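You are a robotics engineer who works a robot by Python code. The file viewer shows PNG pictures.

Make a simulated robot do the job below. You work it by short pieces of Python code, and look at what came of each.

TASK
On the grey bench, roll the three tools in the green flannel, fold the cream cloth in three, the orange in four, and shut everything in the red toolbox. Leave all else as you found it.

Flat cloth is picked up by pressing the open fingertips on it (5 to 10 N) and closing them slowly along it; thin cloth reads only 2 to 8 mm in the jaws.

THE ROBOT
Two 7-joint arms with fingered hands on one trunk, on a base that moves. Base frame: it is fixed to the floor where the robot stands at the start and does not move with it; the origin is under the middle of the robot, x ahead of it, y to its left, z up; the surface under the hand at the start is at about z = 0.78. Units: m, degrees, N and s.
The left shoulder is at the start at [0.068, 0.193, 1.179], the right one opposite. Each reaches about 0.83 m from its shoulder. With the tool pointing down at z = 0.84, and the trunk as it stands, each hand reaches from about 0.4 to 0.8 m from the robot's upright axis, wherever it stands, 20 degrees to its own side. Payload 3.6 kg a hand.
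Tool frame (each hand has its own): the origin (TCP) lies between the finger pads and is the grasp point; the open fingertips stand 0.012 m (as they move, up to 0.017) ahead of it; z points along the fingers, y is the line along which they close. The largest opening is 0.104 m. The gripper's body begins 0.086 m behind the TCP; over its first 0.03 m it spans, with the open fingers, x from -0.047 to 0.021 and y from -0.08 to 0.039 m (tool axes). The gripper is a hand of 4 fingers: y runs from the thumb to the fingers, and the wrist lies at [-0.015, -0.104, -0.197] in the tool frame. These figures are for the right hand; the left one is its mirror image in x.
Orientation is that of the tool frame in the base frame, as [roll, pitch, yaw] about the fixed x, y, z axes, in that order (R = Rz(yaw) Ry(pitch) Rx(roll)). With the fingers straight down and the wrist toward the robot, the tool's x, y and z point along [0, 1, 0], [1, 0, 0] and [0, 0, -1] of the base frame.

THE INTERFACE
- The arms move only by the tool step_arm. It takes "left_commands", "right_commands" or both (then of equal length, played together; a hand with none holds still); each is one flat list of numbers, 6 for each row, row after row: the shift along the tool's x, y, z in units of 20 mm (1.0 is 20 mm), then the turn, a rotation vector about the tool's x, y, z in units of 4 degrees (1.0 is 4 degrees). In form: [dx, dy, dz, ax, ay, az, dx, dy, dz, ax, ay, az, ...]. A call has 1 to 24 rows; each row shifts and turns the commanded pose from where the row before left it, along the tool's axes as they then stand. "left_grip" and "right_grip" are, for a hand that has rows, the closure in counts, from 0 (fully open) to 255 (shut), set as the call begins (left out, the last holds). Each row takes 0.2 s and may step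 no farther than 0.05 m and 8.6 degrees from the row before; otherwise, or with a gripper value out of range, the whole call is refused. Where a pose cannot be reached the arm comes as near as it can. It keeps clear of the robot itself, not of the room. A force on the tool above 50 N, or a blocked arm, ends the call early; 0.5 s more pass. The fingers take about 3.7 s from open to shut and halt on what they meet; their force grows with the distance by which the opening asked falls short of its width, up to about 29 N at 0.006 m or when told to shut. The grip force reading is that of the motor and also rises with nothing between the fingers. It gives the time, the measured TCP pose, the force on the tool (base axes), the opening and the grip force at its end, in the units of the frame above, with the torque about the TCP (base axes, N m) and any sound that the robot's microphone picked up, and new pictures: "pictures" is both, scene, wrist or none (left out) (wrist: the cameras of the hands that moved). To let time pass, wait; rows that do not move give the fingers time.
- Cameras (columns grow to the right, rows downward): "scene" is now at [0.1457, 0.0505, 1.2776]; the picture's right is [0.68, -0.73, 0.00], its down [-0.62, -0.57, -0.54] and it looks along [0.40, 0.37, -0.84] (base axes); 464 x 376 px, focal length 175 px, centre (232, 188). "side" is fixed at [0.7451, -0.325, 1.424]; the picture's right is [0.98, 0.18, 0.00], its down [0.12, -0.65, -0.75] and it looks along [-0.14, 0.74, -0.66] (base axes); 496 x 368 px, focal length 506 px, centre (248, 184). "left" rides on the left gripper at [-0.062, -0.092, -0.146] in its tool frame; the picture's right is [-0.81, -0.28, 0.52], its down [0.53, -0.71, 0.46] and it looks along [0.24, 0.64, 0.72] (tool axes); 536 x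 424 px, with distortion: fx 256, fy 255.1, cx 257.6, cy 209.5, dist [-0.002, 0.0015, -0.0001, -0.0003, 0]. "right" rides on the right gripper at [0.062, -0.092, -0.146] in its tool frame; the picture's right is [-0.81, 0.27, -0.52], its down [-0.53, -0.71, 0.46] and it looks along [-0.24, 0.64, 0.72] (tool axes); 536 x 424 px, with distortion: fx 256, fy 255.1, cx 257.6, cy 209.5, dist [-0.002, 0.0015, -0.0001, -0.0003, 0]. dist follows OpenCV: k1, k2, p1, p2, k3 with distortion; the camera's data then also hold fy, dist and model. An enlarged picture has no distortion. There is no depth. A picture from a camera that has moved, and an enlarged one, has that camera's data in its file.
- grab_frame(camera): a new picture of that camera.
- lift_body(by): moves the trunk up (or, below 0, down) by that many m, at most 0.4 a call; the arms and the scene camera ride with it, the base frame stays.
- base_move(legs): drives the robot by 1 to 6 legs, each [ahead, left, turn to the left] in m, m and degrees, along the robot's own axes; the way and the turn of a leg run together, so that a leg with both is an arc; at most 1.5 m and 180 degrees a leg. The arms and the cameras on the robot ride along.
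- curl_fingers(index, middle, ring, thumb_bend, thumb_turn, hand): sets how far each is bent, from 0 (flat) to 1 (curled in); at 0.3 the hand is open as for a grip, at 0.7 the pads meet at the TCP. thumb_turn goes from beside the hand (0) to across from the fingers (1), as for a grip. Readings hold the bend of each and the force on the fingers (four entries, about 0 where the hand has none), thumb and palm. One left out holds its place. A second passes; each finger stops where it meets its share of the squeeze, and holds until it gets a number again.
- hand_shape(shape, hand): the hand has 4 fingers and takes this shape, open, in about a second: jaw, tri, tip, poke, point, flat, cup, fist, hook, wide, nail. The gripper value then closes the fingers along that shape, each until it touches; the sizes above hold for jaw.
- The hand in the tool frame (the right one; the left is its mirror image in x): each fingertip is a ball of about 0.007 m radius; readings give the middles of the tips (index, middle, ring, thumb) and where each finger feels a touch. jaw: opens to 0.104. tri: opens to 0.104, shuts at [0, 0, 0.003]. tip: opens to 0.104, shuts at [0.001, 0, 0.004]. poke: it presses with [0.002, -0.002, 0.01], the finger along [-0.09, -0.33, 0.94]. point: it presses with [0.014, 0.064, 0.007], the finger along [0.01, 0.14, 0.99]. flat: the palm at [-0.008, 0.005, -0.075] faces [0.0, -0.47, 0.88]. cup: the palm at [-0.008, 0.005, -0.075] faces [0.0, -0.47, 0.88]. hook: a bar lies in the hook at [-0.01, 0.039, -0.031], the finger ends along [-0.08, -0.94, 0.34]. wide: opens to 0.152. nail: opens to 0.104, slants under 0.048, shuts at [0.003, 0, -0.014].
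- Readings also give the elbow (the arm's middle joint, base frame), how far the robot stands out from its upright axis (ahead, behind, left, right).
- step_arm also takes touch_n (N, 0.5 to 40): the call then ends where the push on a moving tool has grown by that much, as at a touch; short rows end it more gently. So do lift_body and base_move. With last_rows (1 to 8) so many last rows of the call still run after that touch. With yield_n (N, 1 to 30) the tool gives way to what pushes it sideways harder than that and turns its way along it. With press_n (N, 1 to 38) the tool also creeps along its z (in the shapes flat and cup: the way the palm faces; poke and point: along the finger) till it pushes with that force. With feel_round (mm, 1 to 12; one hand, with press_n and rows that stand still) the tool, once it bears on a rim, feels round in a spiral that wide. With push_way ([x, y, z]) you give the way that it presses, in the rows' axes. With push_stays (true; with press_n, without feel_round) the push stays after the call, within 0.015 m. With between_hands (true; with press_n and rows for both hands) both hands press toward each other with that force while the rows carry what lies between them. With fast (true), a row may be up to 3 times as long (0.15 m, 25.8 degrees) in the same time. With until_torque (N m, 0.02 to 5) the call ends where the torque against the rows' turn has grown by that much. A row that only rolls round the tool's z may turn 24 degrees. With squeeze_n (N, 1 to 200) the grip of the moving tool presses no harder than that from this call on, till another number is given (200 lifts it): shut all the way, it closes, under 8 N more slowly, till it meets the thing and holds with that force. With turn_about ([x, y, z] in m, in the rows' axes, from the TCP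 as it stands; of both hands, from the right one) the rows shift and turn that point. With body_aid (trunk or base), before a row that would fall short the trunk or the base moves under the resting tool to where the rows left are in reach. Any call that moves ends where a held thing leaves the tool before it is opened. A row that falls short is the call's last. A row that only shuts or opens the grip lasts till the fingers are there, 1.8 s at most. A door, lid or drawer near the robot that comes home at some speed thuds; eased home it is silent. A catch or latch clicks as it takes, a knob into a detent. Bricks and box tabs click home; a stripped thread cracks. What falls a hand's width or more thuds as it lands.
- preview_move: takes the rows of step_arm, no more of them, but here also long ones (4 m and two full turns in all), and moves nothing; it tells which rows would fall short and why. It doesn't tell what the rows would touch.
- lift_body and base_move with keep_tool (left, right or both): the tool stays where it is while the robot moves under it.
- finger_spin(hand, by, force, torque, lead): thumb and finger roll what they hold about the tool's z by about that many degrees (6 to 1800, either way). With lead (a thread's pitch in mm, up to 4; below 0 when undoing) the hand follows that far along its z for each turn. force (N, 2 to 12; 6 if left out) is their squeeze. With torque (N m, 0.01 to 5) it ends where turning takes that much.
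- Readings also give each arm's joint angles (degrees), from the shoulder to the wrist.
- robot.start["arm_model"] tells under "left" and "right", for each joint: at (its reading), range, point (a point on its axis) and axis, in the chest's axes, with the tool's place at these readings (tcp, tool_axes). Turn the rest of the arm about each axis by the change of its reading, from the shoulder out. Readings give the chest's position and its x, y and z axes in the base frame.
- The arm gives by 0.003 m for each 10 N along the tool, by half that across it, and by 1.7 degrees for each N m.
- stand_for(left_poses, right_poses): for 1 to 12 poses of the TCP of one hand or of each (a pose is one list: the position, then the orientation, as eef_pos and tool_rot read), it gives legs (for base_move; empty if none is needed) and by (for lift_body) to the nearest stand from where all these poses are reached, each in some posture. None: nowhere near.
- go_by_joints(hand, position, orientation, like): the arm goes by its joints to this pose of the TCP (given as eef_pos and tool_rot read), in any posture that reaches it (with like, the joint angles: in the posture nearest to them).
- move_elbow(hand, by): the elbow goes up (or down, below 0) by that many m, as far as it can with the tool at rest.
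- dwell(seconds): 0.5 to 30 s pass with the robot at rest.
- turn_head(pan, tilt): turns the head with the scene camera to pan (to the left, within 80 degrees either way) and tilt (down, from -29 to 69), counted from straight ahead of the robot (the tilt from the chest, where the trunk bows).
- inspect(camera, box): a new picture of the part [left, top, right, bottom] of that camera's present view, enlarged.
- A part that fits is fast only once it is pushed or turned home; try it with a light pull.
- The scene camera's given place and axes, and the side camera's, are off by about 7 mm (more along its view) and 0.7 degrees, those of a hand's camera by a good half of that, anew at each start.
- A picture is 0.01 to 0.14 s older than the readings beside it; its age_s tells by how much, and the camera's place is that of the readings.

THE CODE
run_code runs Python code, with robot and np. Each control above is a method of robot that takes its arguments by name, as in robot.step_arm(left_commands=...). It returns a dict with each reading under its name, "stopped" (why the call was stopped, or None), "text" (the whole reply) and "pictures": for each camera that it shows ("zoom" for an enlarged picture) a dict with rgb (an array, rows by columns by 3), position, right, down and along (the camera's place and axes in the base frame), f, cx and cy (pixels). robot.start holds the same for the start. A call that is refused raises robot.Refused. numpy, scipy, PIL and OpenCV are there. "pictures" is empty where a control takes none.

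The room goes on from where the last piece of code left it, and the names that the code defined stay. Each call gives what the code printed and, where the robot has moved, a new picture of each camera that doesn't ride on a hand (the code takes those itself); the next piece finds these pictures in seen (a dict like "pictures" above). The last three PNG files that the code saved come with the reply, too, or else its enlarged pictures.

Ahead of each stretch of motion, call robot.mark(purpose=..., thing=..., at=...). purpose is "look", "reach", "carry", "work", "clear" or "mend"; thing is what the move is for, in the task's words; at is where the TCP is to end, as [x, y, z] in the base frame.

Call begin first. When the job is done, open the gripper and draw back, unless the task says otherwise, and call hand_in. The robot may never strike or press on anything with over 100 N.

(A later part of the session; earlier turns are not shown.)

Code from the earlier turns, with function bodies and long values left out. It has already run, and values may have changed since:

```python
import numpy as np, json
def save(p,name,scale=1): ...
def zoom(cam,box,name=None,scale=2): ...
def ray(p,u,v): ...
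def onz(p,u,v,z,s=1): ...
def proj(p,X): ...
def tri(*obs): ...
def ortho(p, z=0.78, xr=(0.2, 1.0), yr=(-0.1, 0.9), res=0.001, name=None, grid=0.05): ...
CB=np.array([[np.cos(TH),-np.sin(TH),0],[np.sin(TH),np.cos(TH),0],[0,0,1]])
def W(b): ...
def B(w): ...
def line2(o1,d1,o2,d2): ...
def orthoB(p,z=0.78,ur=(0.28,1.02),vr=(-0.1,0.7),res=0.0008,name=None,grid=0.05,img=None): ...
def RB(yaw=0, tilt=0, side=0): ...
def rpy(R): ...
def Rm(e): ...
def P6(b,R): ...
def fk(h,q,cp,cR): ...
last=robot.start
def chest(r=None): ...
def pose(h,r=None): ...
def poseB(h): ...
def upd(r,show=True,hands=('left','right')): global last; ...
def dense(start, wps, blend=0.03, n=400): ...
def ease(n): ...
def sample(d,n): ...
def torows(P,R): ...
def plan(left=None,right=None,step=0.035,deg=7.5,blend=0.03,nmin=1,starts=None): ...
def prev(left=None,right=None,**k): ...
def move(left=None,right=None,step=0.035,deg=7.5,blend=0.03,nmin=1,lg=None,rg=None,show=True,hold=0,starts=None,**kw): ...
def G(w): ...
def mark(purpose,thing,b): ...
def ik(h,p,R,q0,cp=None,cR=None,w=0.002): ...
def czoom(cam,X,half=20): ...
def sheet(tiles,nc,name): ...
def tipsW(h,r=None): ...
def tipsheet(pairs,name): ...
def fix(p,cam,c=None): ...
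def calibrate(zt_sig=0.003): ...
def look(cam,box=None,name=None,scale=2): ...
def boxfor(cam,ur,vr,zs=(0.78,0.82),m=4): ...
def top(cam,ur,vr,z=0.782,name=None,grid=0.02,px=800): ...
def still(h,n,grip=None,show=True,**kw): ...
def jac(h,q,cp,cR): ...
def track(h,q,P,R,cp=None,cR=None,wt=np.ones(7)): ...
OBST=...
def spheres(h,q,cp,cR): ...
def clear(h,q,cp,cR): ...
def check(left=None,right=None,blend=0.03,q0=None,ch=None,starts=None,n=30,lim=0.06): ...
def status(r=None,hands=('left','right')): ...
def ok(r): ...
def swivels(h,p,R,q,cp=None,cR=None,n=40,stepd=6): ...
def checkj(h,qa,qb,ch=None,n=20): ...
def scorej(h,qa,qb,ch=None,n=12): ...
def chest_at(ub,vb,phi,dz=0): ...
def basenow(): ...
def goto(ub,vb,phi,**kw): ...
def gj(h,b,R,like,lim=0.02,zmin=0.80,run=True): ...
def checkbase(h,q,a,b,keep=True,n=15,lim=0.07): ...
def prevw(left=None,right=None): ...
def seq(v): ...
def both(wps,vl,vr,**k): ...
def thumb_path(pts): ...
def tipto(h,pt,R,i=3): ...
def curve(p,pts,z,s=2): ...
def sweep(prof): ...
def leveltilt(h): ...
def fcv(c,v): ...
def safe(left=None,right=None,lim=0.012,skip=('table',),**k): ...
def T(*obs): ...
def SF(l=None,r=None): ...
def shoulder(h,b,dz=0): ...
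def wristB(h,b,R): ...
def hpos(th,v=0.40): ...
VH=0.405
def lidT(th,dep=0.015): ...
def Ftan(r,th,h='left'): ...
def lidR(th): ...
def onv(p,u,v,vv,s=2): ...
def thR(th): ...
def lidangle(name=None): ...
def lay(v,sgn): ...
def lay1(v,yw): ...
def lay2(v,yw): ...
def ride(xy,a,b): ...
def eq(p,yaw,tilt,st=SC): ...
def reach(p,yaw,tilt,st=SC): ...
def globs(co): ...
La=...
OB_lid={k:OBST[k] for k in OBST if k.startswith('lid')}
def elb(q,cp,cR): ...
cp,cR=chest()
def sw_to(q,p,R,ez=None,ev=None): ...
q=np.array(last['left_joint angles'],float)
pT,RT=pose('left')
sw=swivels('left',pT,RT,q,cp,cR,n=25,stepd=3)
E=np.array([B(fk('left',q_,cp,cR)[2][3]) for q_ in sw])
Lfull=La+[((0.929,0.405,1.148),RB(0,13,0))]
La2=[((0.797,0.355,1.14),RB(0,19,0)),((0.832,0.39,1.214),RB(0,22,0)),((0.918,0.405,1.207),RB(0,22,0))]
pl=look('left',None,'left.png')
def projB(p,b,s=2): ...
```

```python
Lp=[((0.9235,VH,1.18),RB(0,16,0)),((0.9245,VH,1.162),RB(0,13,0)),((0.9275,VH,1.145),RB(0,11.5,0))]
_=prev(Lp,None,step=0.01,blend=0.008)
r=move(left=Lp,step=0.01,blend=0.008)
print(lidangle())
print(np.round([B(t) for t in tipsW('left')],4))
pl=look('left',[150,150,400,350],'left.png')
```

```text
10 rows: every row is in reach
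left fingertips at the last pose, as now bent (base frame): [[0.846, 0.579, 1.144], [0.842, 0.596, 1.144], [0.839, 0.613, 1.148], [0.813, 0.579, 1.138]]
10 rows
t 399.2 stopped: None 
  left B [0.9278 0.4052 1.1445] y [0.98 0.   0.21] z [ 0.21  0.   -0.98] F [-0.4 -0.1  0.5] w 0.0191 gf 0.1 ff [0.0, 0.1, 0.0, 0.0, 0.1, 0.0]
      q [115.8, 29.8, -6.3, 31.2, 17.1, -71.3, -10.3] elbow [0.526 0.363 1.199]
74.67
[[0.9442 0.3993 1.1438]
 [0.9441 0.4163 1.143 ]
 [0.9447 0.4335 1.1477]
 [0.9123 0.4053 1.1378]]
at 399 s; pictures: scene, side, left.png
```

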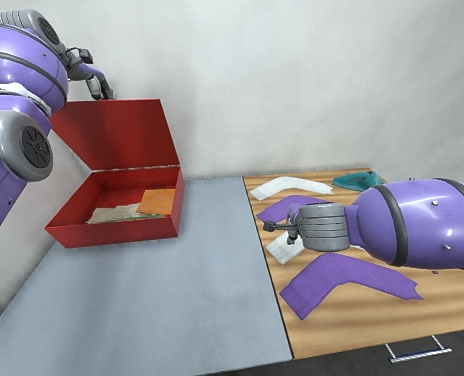

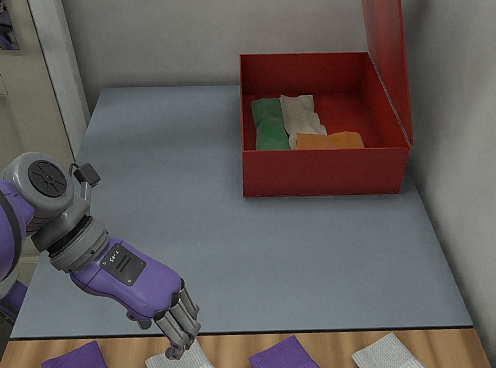

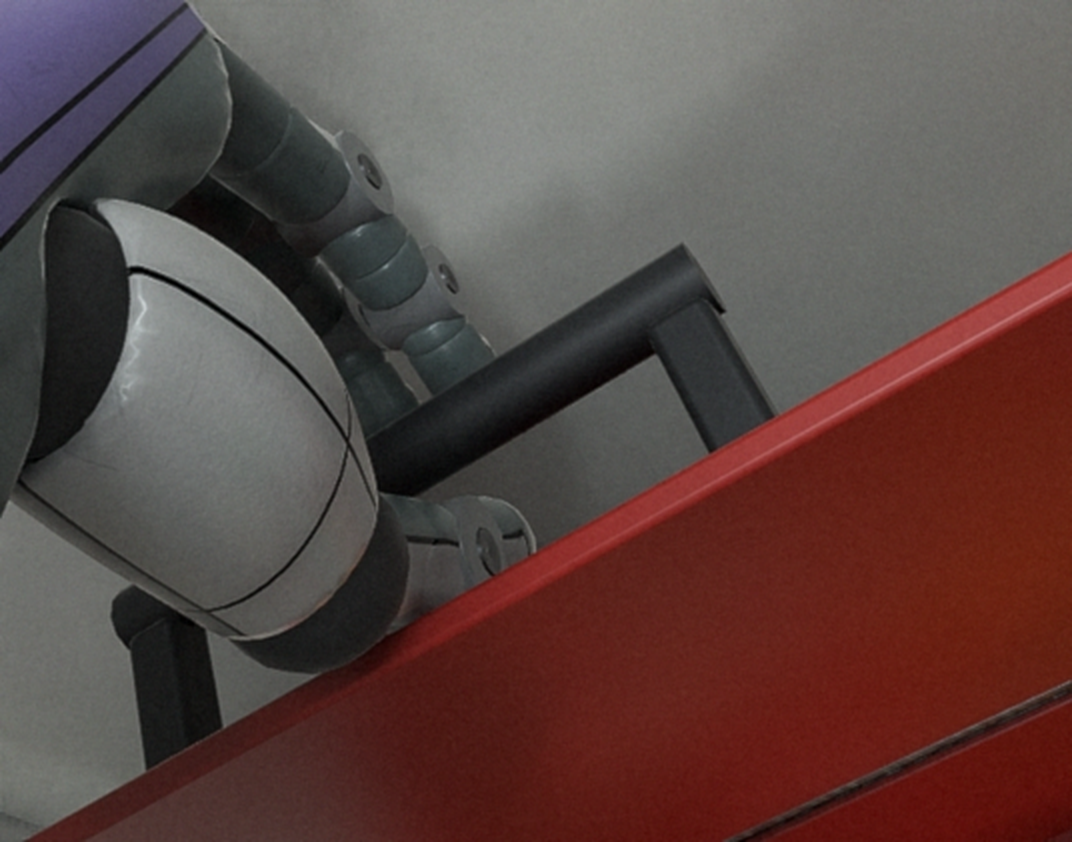

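```python
def lidP(th,tilt,dep=0.015):
    R_=RB(0,tilt,0); return (hpos(th,VH)+dep*(CB.T@R_)[:,2],R_)
print(lidP(73.8,12)[0])
mark('work','red toolbox',tuple(lidT(0)))
r=move(left=[lidP(73.8,12)],nmin=6,lg=255,squeeze_n=20)
print(lidangle())
print(np.round([B(t) for t in tipsW('left')],4))
pl=look('left',[150,150,400,350],'left.png')
```

```text
[0.9236 0.405  1.1414]
6 rows
t 402.2 stopped: None 
  left B [0.9243 0.4044 1.1411] y [0.98 0.   0.2 ] z [ 0.2  -0.   -0.98] F [-2.6 -0.4  0.4] w 0.0 gf 20.1 ff [2.1, 0.0, 1.4, 0.1, 3.1, 0.0]
      q [113.6, 30.2, -5.9, 34.8, 17.6, -73.1, -9.6] elbow [0.525 0.366 1.189]
74.966
[[0.9285 0.4027 1.1382]
 [0.9255 0.4151 1.1394]
 [0.9245 0.4308 1.1419]
 [0.9206 0.4064 1.1381]]
at 402 s; pictures: scene, side, left.png
```

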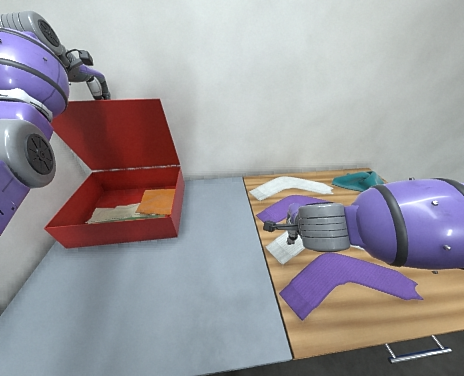

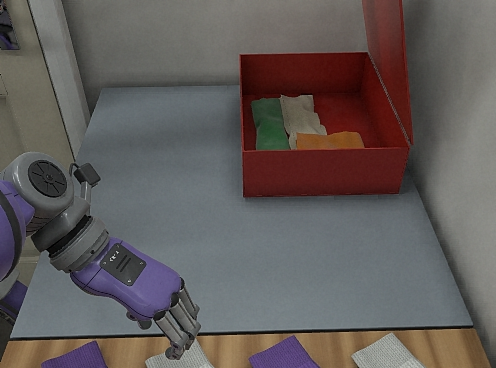

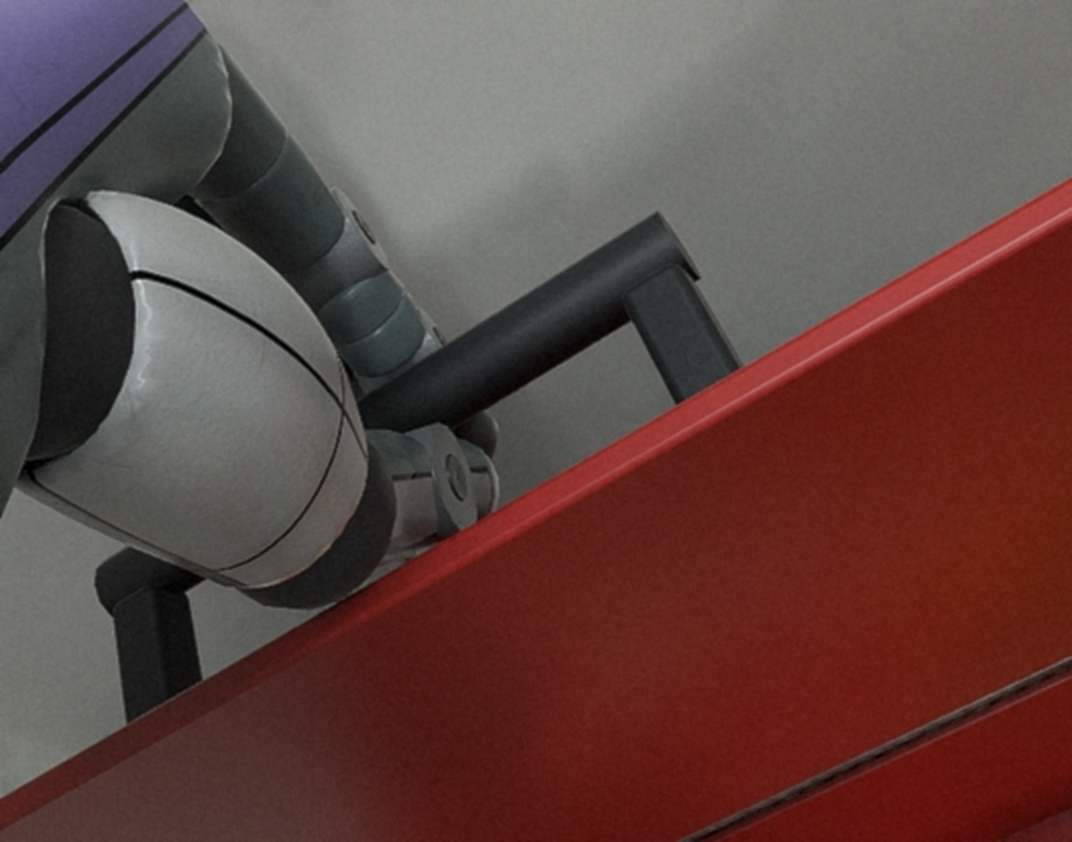

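```python
for k in OB_lid: OBST.pop(k,None)
tl_=lambda t: float(np.interp(t,[0,50,74],[10,13,12]))
arc=lambda a,b,n:[lidP(t,tl_(t)) for t in np.linspace(a,b,n+1)[1:]]
check(left=arc(73.8,2,24),blend=0.005,lim=0.08)
r=safe(left=arc(73.8,32,14),step=0.016,blend=0.005,lim=0.03)
Ftan(r,32)
check(left=arc(32,0,10),blend=0.005,lim=0.08)
```

```text
left end q [ 38.  28.  25. 115.  26. -87.   2.] elbow [0.334 0.418 0.917] margins [ 56.  51. 122.  29. 136.  17. 162.] {'frame': (0.061, 'upper', 29), 'wallB': (0.05, 'knuck', 0)}
16 rows
t 405.9 stopped: None 
  left B [0.757  0.4054 1.0489] y [ 0.98 -0.01  0.21] z [ 0.21  0.01 -0.98] F [ 0.7 -1.4  0.4] w 0.0 gf 19.4 ff [2.5, 0.1, 2.0, 0.1, 1.5, 0.0]
      q [63.1, 36.6, 15.5, 104.1, 27.9, -97.3, 3.8] elbow [0.432 0.428 0.995]
th 32 F [ 0.74 -1.38  0.4 ] tangential (opening +) 0.78 radial out -0.31
left end q [ 37.  27.  26. 115.  26. -86.   2.] elbow [0.329 0.416 0.914] margins [103.  50. 121.  28. 136.  18. 167.] {'frame': (0.062, 'upper', 25), 'bF': (0.078, 'thumbbase', 30)}
at 406 s; pictures: scene, side
```

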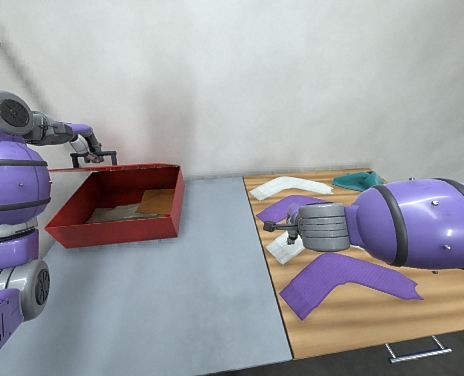

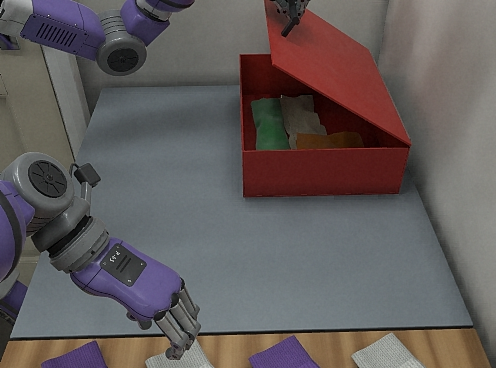

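```python
r=safe(left=arc(32,3,10),step=0.015,blend=0.005,lim=0.03)
Ftan(r,3)
r=move(left=[lidP(1.5,10),lidP(0,10),lidP(-0.8,10)],step=0.003,blend=0.001,touch_n=3)
Ftan(r,0)
z1=look('side',[220,30,420,200],'z1.png'); pl=look('left',None,'left.png'); z3=look('scene',[30,150,200,260],'z3.png')
print(np.round([B(t) for t in tipsW('left')],4))
```

```text
13 rows
t 409.6 stopped: None 
  left B [0.6967 0.4049 0.9281] y [0.98 0.   0.18] z [ 0.18 -0.01 -0.98] F [-0.2 -1.2  0.8] w 0.0 gf 20.5 ff [0.1, 0.0, 2.0, 0.0, 1.7, 0.0]
      q [38.2, 28.0, 25.7, 115.6, 26.4, -87.9, 2.2] elbow [0.337 0.417 0.918]
th 3 F [-0.24 -1.18  0.8 ] tangential (opening +) 0.74 radial out 0.39
8 rows
t 411.4 stopped: None 
  left B [0.6945 0.4052 0.912 ] y [0.98 0.   0.18] z [ 0.18  0.   -0.98] F [-2.9 -0.3  0.2] w 0.0 gf 19.7 ff [0.0, 0.0, 0.9, 0.0, 3.4, 0.0]
      q [36.1, 26.9, 25.7, 115.3, 25.5, -85.2, 1.5] elbow [0.326 0.414 0.912]
th 0 F [-2.92 -0.32  0.2 ] tangential (opening +) -0.22 radial out 2.92
[[0.7023 0.4036 0.9094]
 [0.6957 0.4159 0.9103]
 [0.6926 0.4317 0.9132]
 [0.6943 0.4065 0.9125]]
at 411 s; pictures: scene, side, z1.png, left.png, z3.png
```

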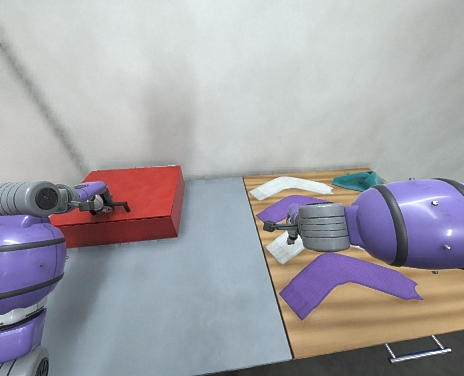

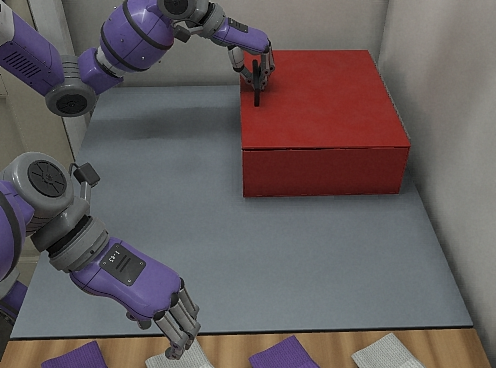

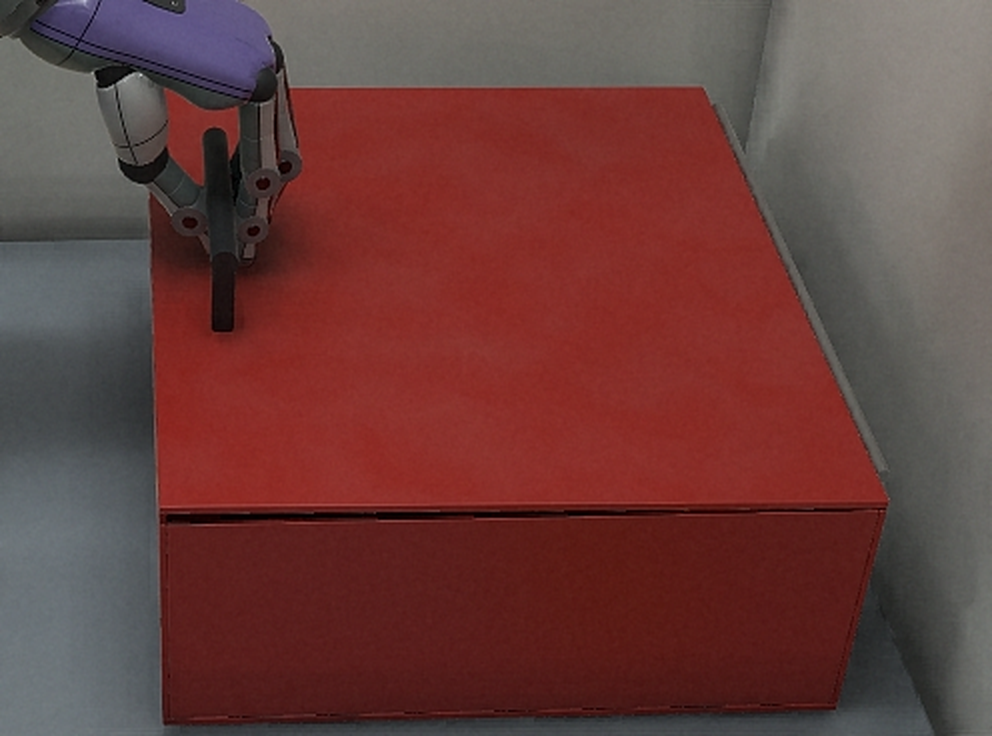

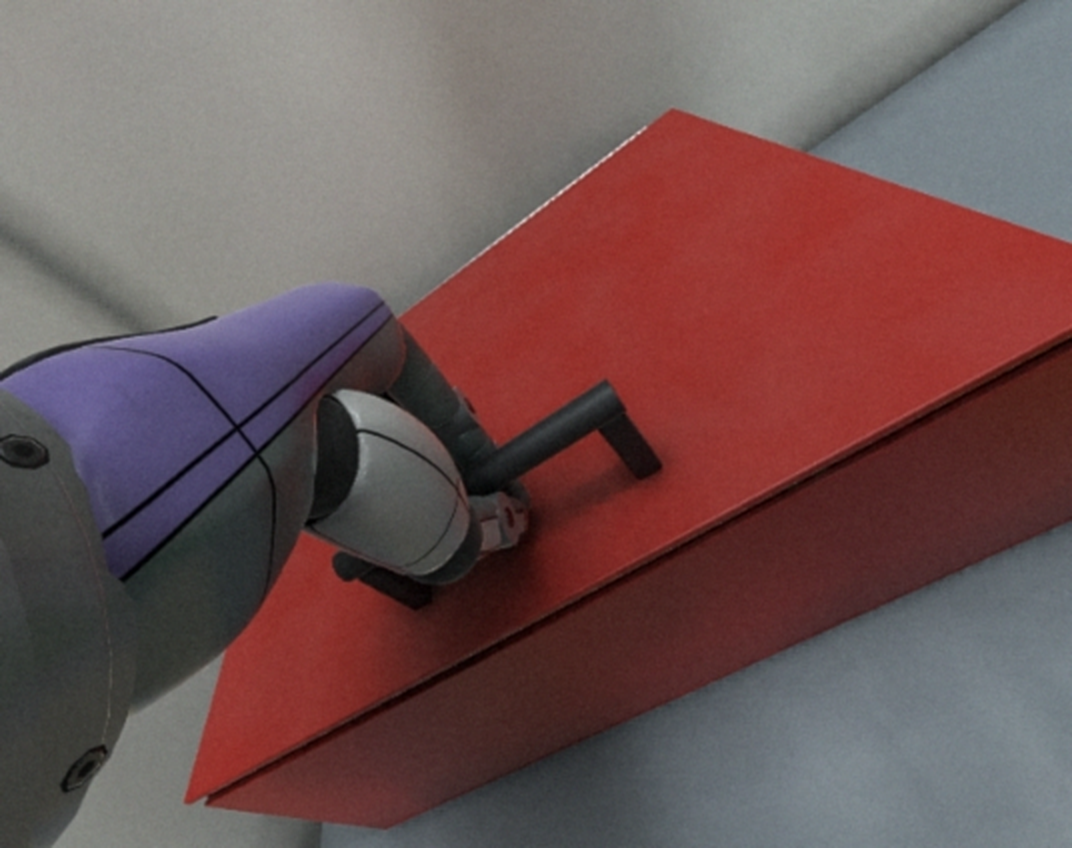

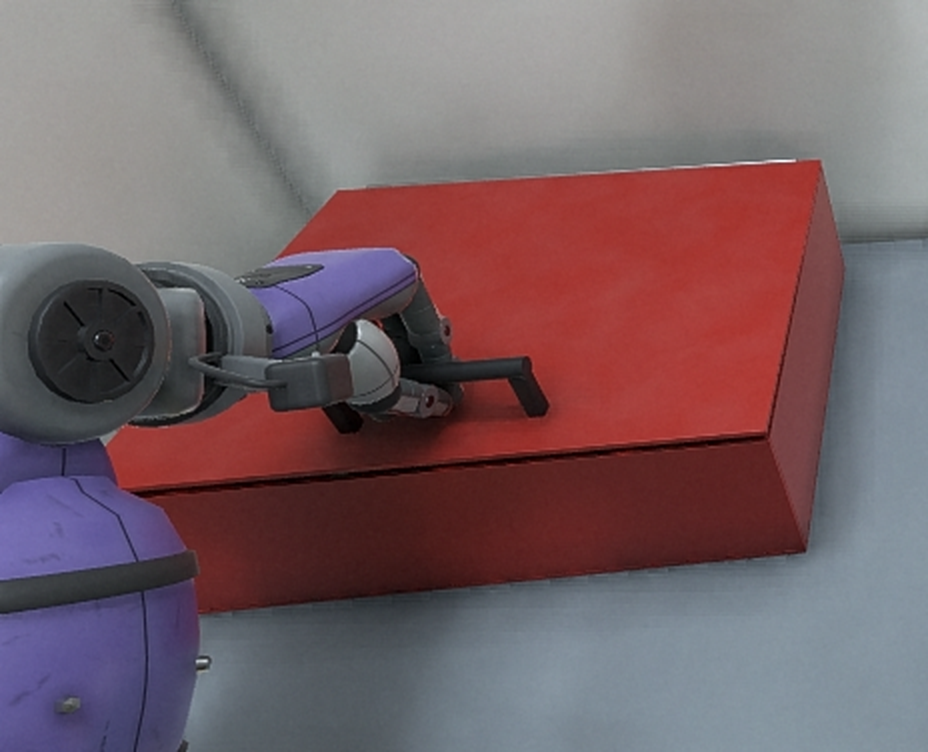

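```python
r=move(left=[((0.6945,VH,0.9095),RB(0,10,0))],nmin=6,lg=G(0.032))
print(r['text'][-400:])
z1=look('side',[220,30,420,200],'z1.png'); z3=look('scene',[30,150,200,260],'z3.png')
Lp=[((0.690,VH,0.96),RB(0,10,0)),((0.685,0.36,1.01),RB(-5,10,0)),((0.66,0.22,1.02),RB(-14,10,0)),((0.60,0.13,1.0),RB(-14,10,0))]
check(left=Lp,lim=0.09)
```

```text
6 rows
t 413.9 stopped: None ['heard: thud']
  left B [0.6942 0.406  0.9107] y [0.99 0.   0.17] z [ 0.17  0.   -0.99] F [-0.9 -0.1  2.1] w 0.0343 gf 0.1 ff [0.0, 0.1, 0.0, 0.0, 1.7, 0.1]
      q [36.3, 27.1, 25.5, 114.9, 25.6, -85.7, 1.6] elbow [0.327 0.415 0.913]
0.39, -0.257, 1.182]
left joints allow a turn about the tool's z of: [200.0, -220.0]
trunk travel left (down, up): [-0.41, 0.126]
robot x, y, heading: [0.0863, 0.1317, -2.8]
stands out: [0.56, 0.26, 0.48, 0.45]
chest position: [0.1357, 0.1305, 1.1868]
chest axes: [[0.8871, -0.0427, -0.4596], [0.0481, 0.9988, 0.0001], [0.459, -0.0222, 0.8881]]
head pan, tilt: [8.0, 40.0]
heard: thud
stops so far: 2
left end q [  57.   16.  -18.  138.    9. -116.   27.] elbow [0.41  0.313 0.927] margins [102.  39. 121.   6. 134.  -1. 145.] {'frame': (0.061, 'upper', 3), 'lever': (0.089, 'upper', 0), 'table': (0.081, 'upper', 0), 'bF': (0.075, 'thumbbase', 0)}
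at 414 s; pictures: scene, side, z1.png, z3.png
```

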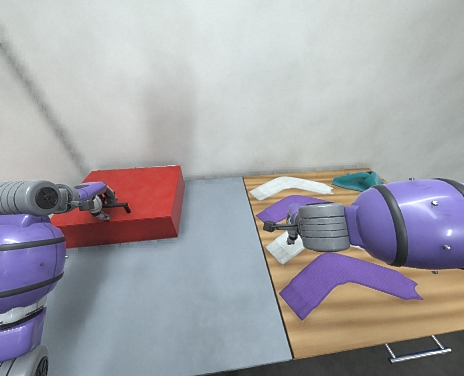

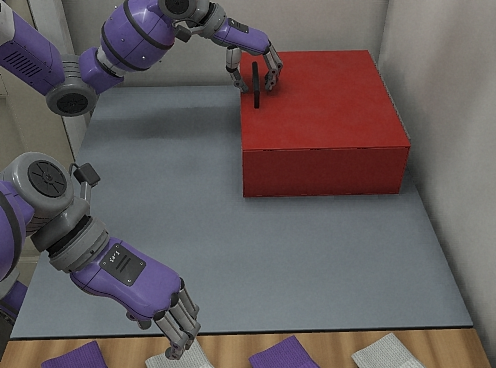

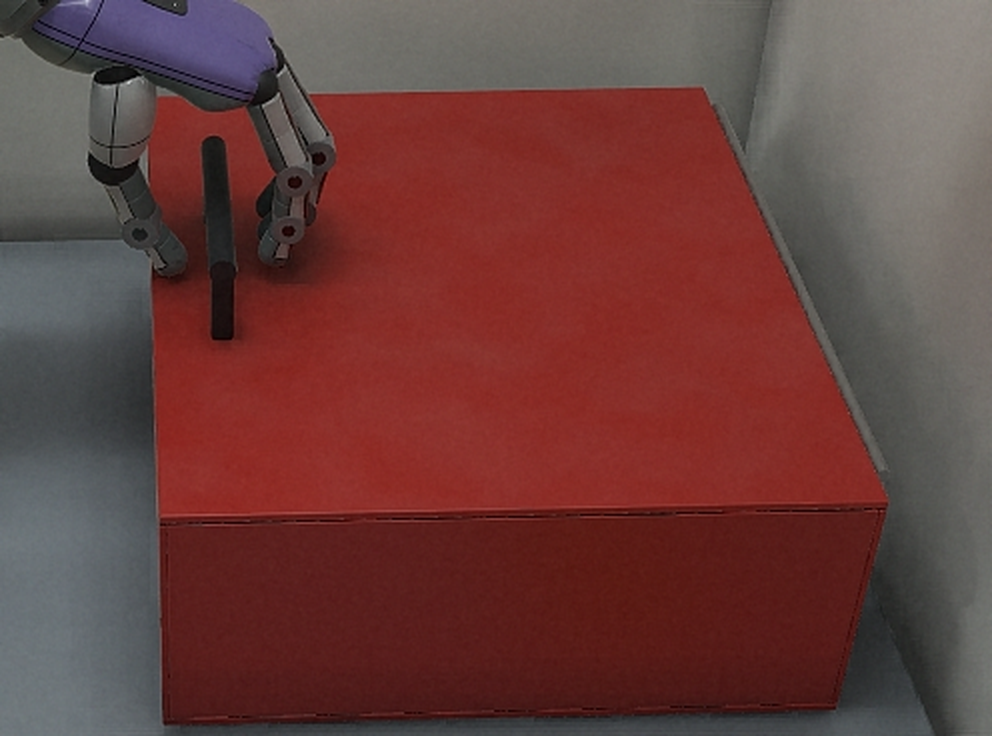

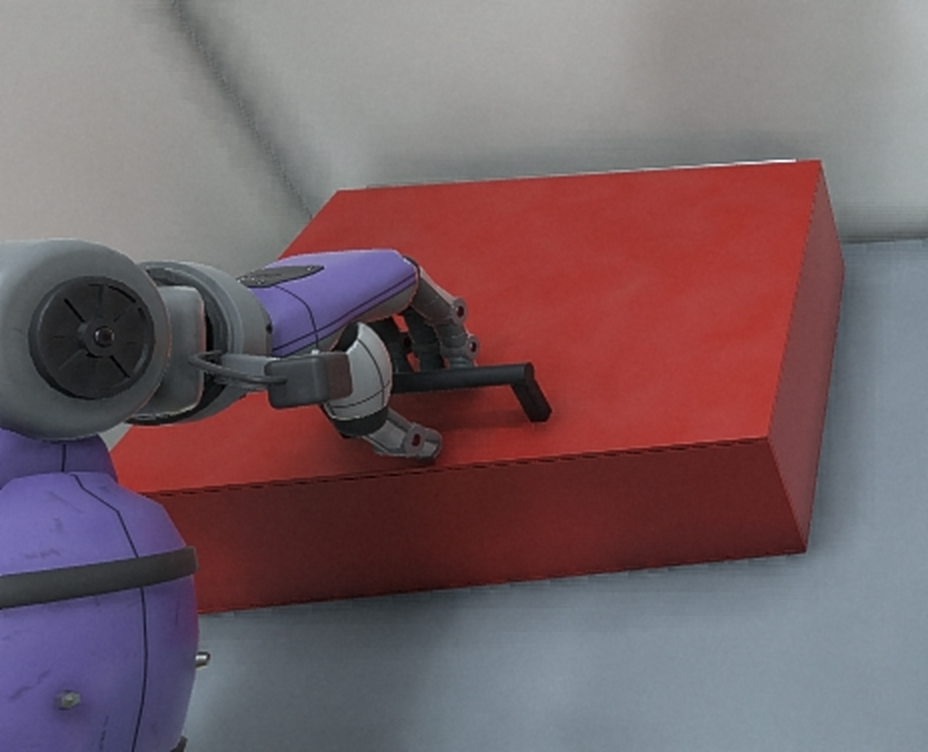

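```python
Lp=[((0.690,VH,0.965),RB(0,12,0)),((0.68,0.34,1.01),RB(-6,18,0)),((0.62,0.16,1.0),RB(-14,22,0))]
check(left=Lp,lim=0.09); _=prev(Lp,None)
mark('clear','red toolbox',(0.62,0.16,1.0))
pR_,RR_=poseB('right')
r=safe(left=Lp,right=[(pR_,pose('right')[1])],step=0.025,lg=0,rg=0,lim=0.03)
ps=look('side',None,'side.png'); pc=look('scene',None,'scene.png'); z1=look('side',[220,30,420,200],'z1.png')
```

```text
left end q [ 45.  15.  -9. 143.   5. -99.  18.] elbow [0.357 0.33  0.898] margins [102.  38. 121.   1. 136.  16. 154.] {'frame': (0.06, 'upper', 5), 'lever': (0.089, 'upper', 0), 'table': (0.066, 'upper', 29), 'bF': (0.075, 'thumbbase', 0)}
13 rows: every row is in reach
left fingertips at the last pose, as now bent (base frame): [[0.597, 0.273, 1.004], [0.598, 0.29, 1.004], [0.598, 0.307, 1.008], [0.553, 0.281, 0.988]]
16 rows
t 417.6 stopped: None 
  left B [0.6194 0.1603 0.999 ] y [ 0.9  -0.23  0.38] z [ 0.37 -0.09 -0.93] F [-0.5  0.   0.3] w 0.0967 gf 0.1 ff [0.0, 0.0, 0.0, 0.0, 0.0, 0.0]
      q [44.4, 15.6, -8.9, 143.4, 5.3, -99.1, 18.1] elbow [0.355 0.332 0.897]
  right B [ 0.5655 -0.1185  0.8892] y [ 0.92 -0.38  0.09] z [ 0.08 -0.03 -1.  ] F [-0.4  0.2  0. ] w 0.0979 gf 0.0 ff [0.0, 0.0, 0.0, 0.0, 0.0, 0.0]
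      q [121.2, 40.4, -115.0, 123.9, -143.9, 76.9, -74.1] elbow [ 0.331 -0.33   1.181]
at 418 s; pictures: scene, side, side.png, scene.png, z1.png
```

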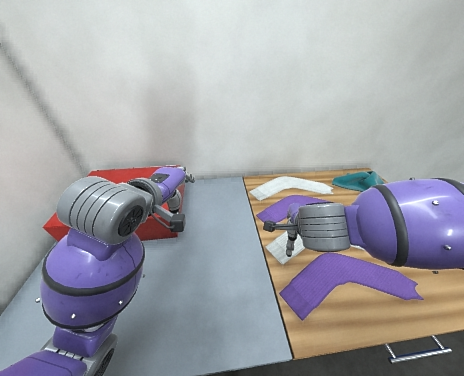

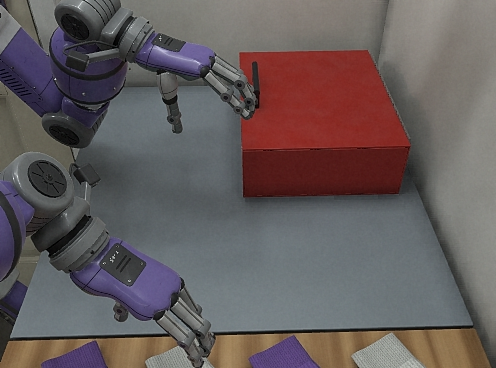

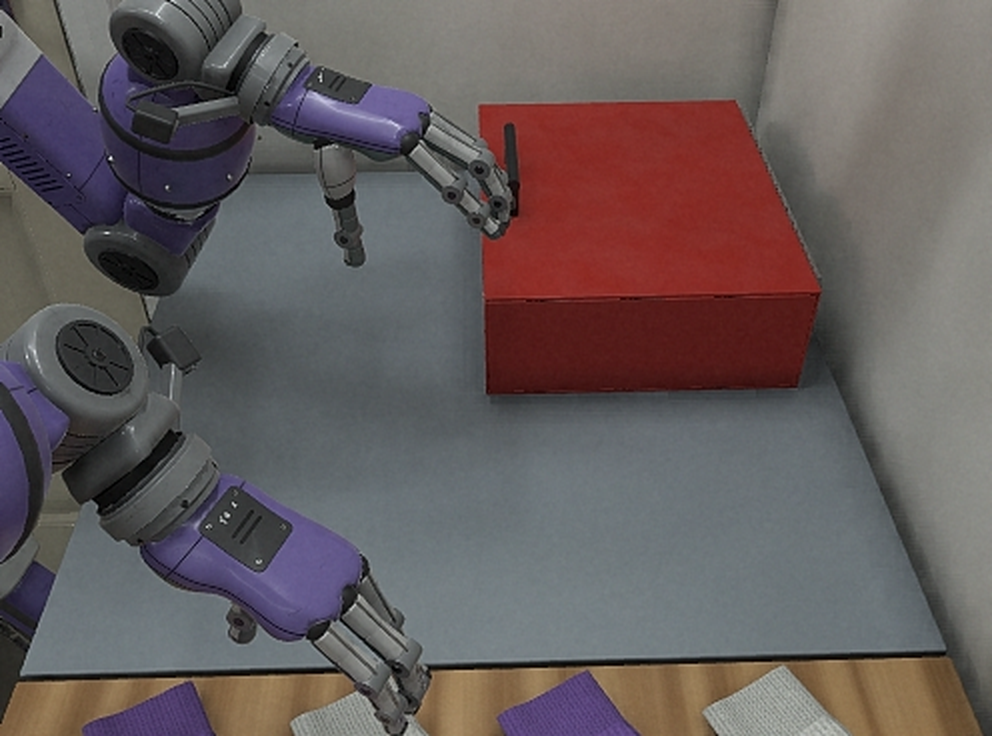

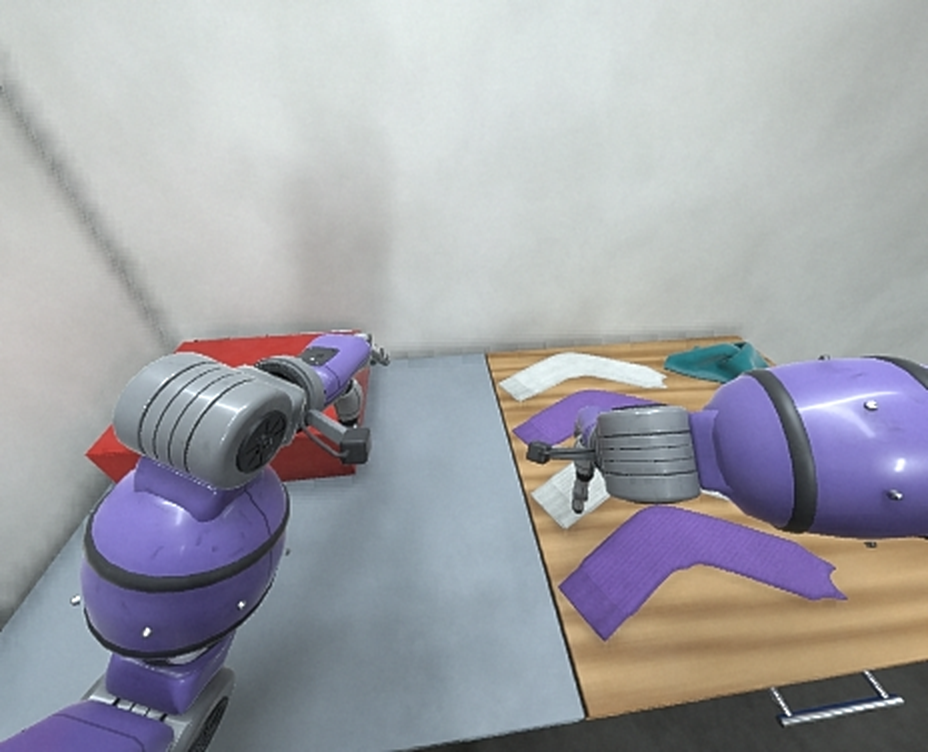

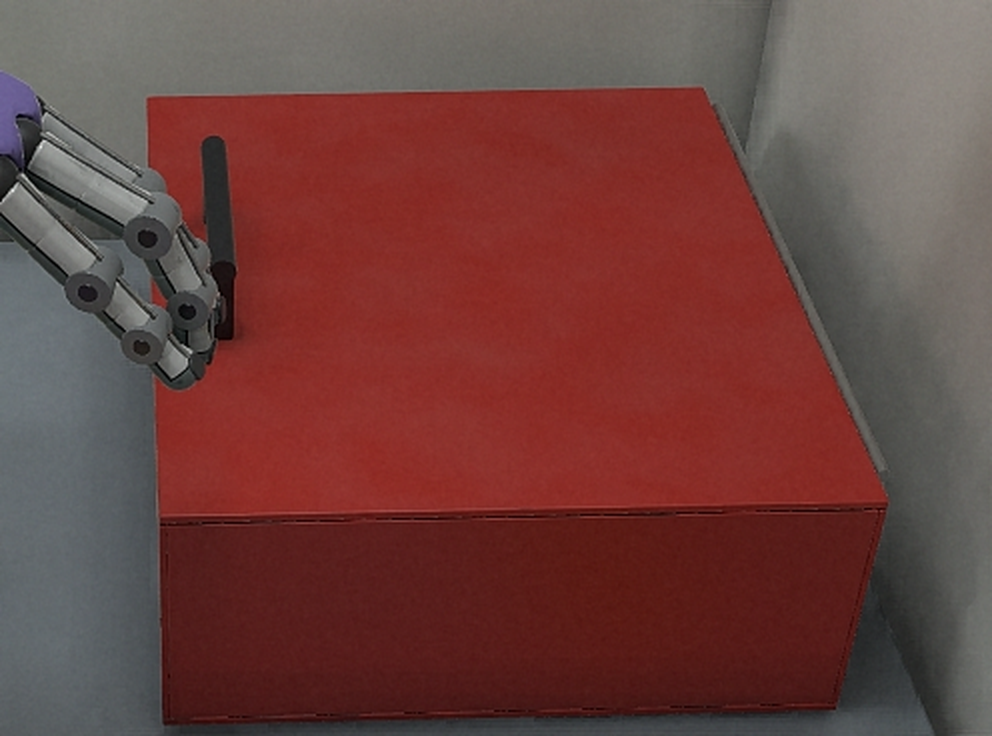

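```python
from PIL import Image
a_=robot.start['pictures']['side']['rgb']; b_=robot.grab_frame(camera='side')['pictures']['side']['rgb']
Image.fromarray(np.hstack([a_,b_]).astype(np.uint8)).resize((1488,552)).save('cmp.png')
Image.fromarray(robot.start['pictures']['scene']['rgb'].astype(np.uint8)).resize((928,752)).save('scene0.png')
```

```text
at 420 s; pictures: cmp.png, scene0.png
```

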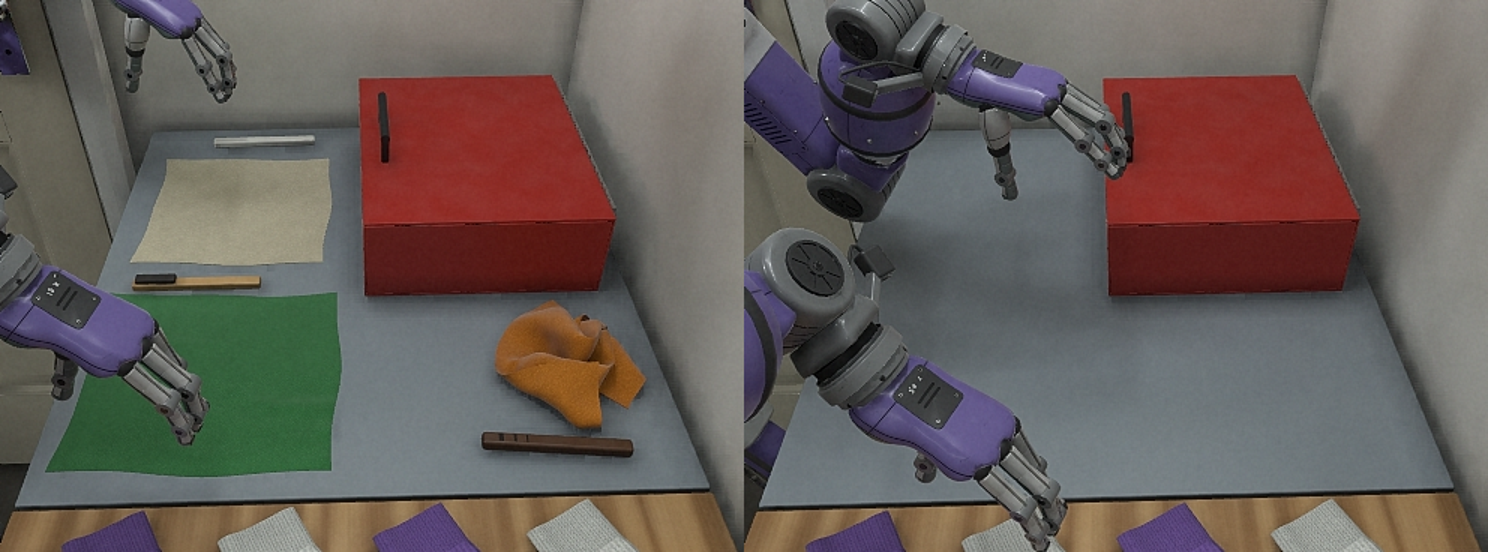

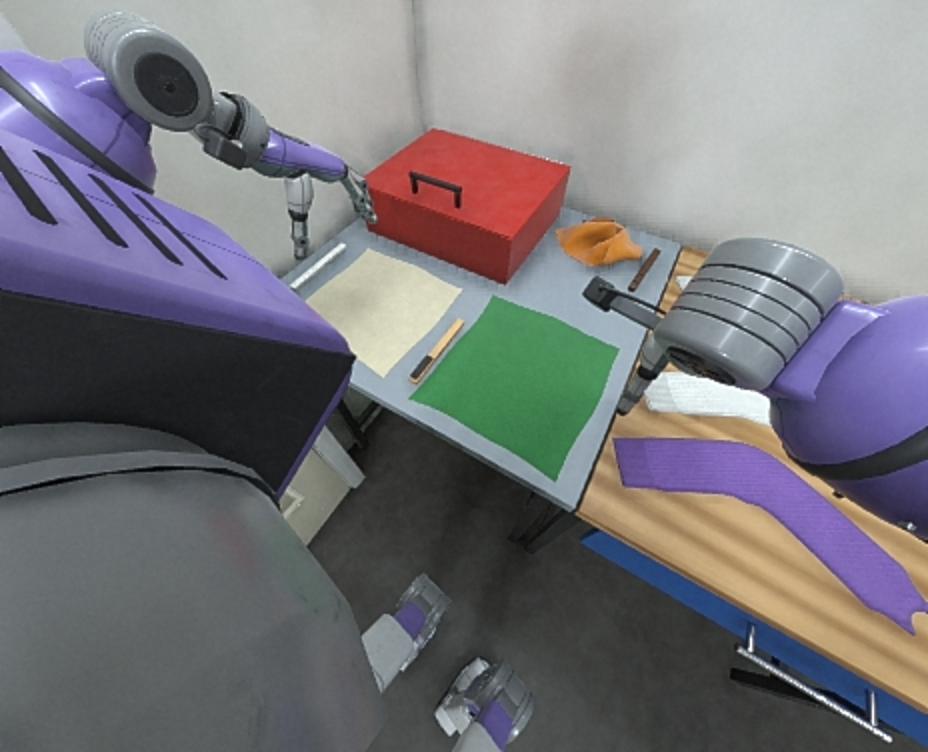

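Request:
hand_in()

```text
Handed in.
```

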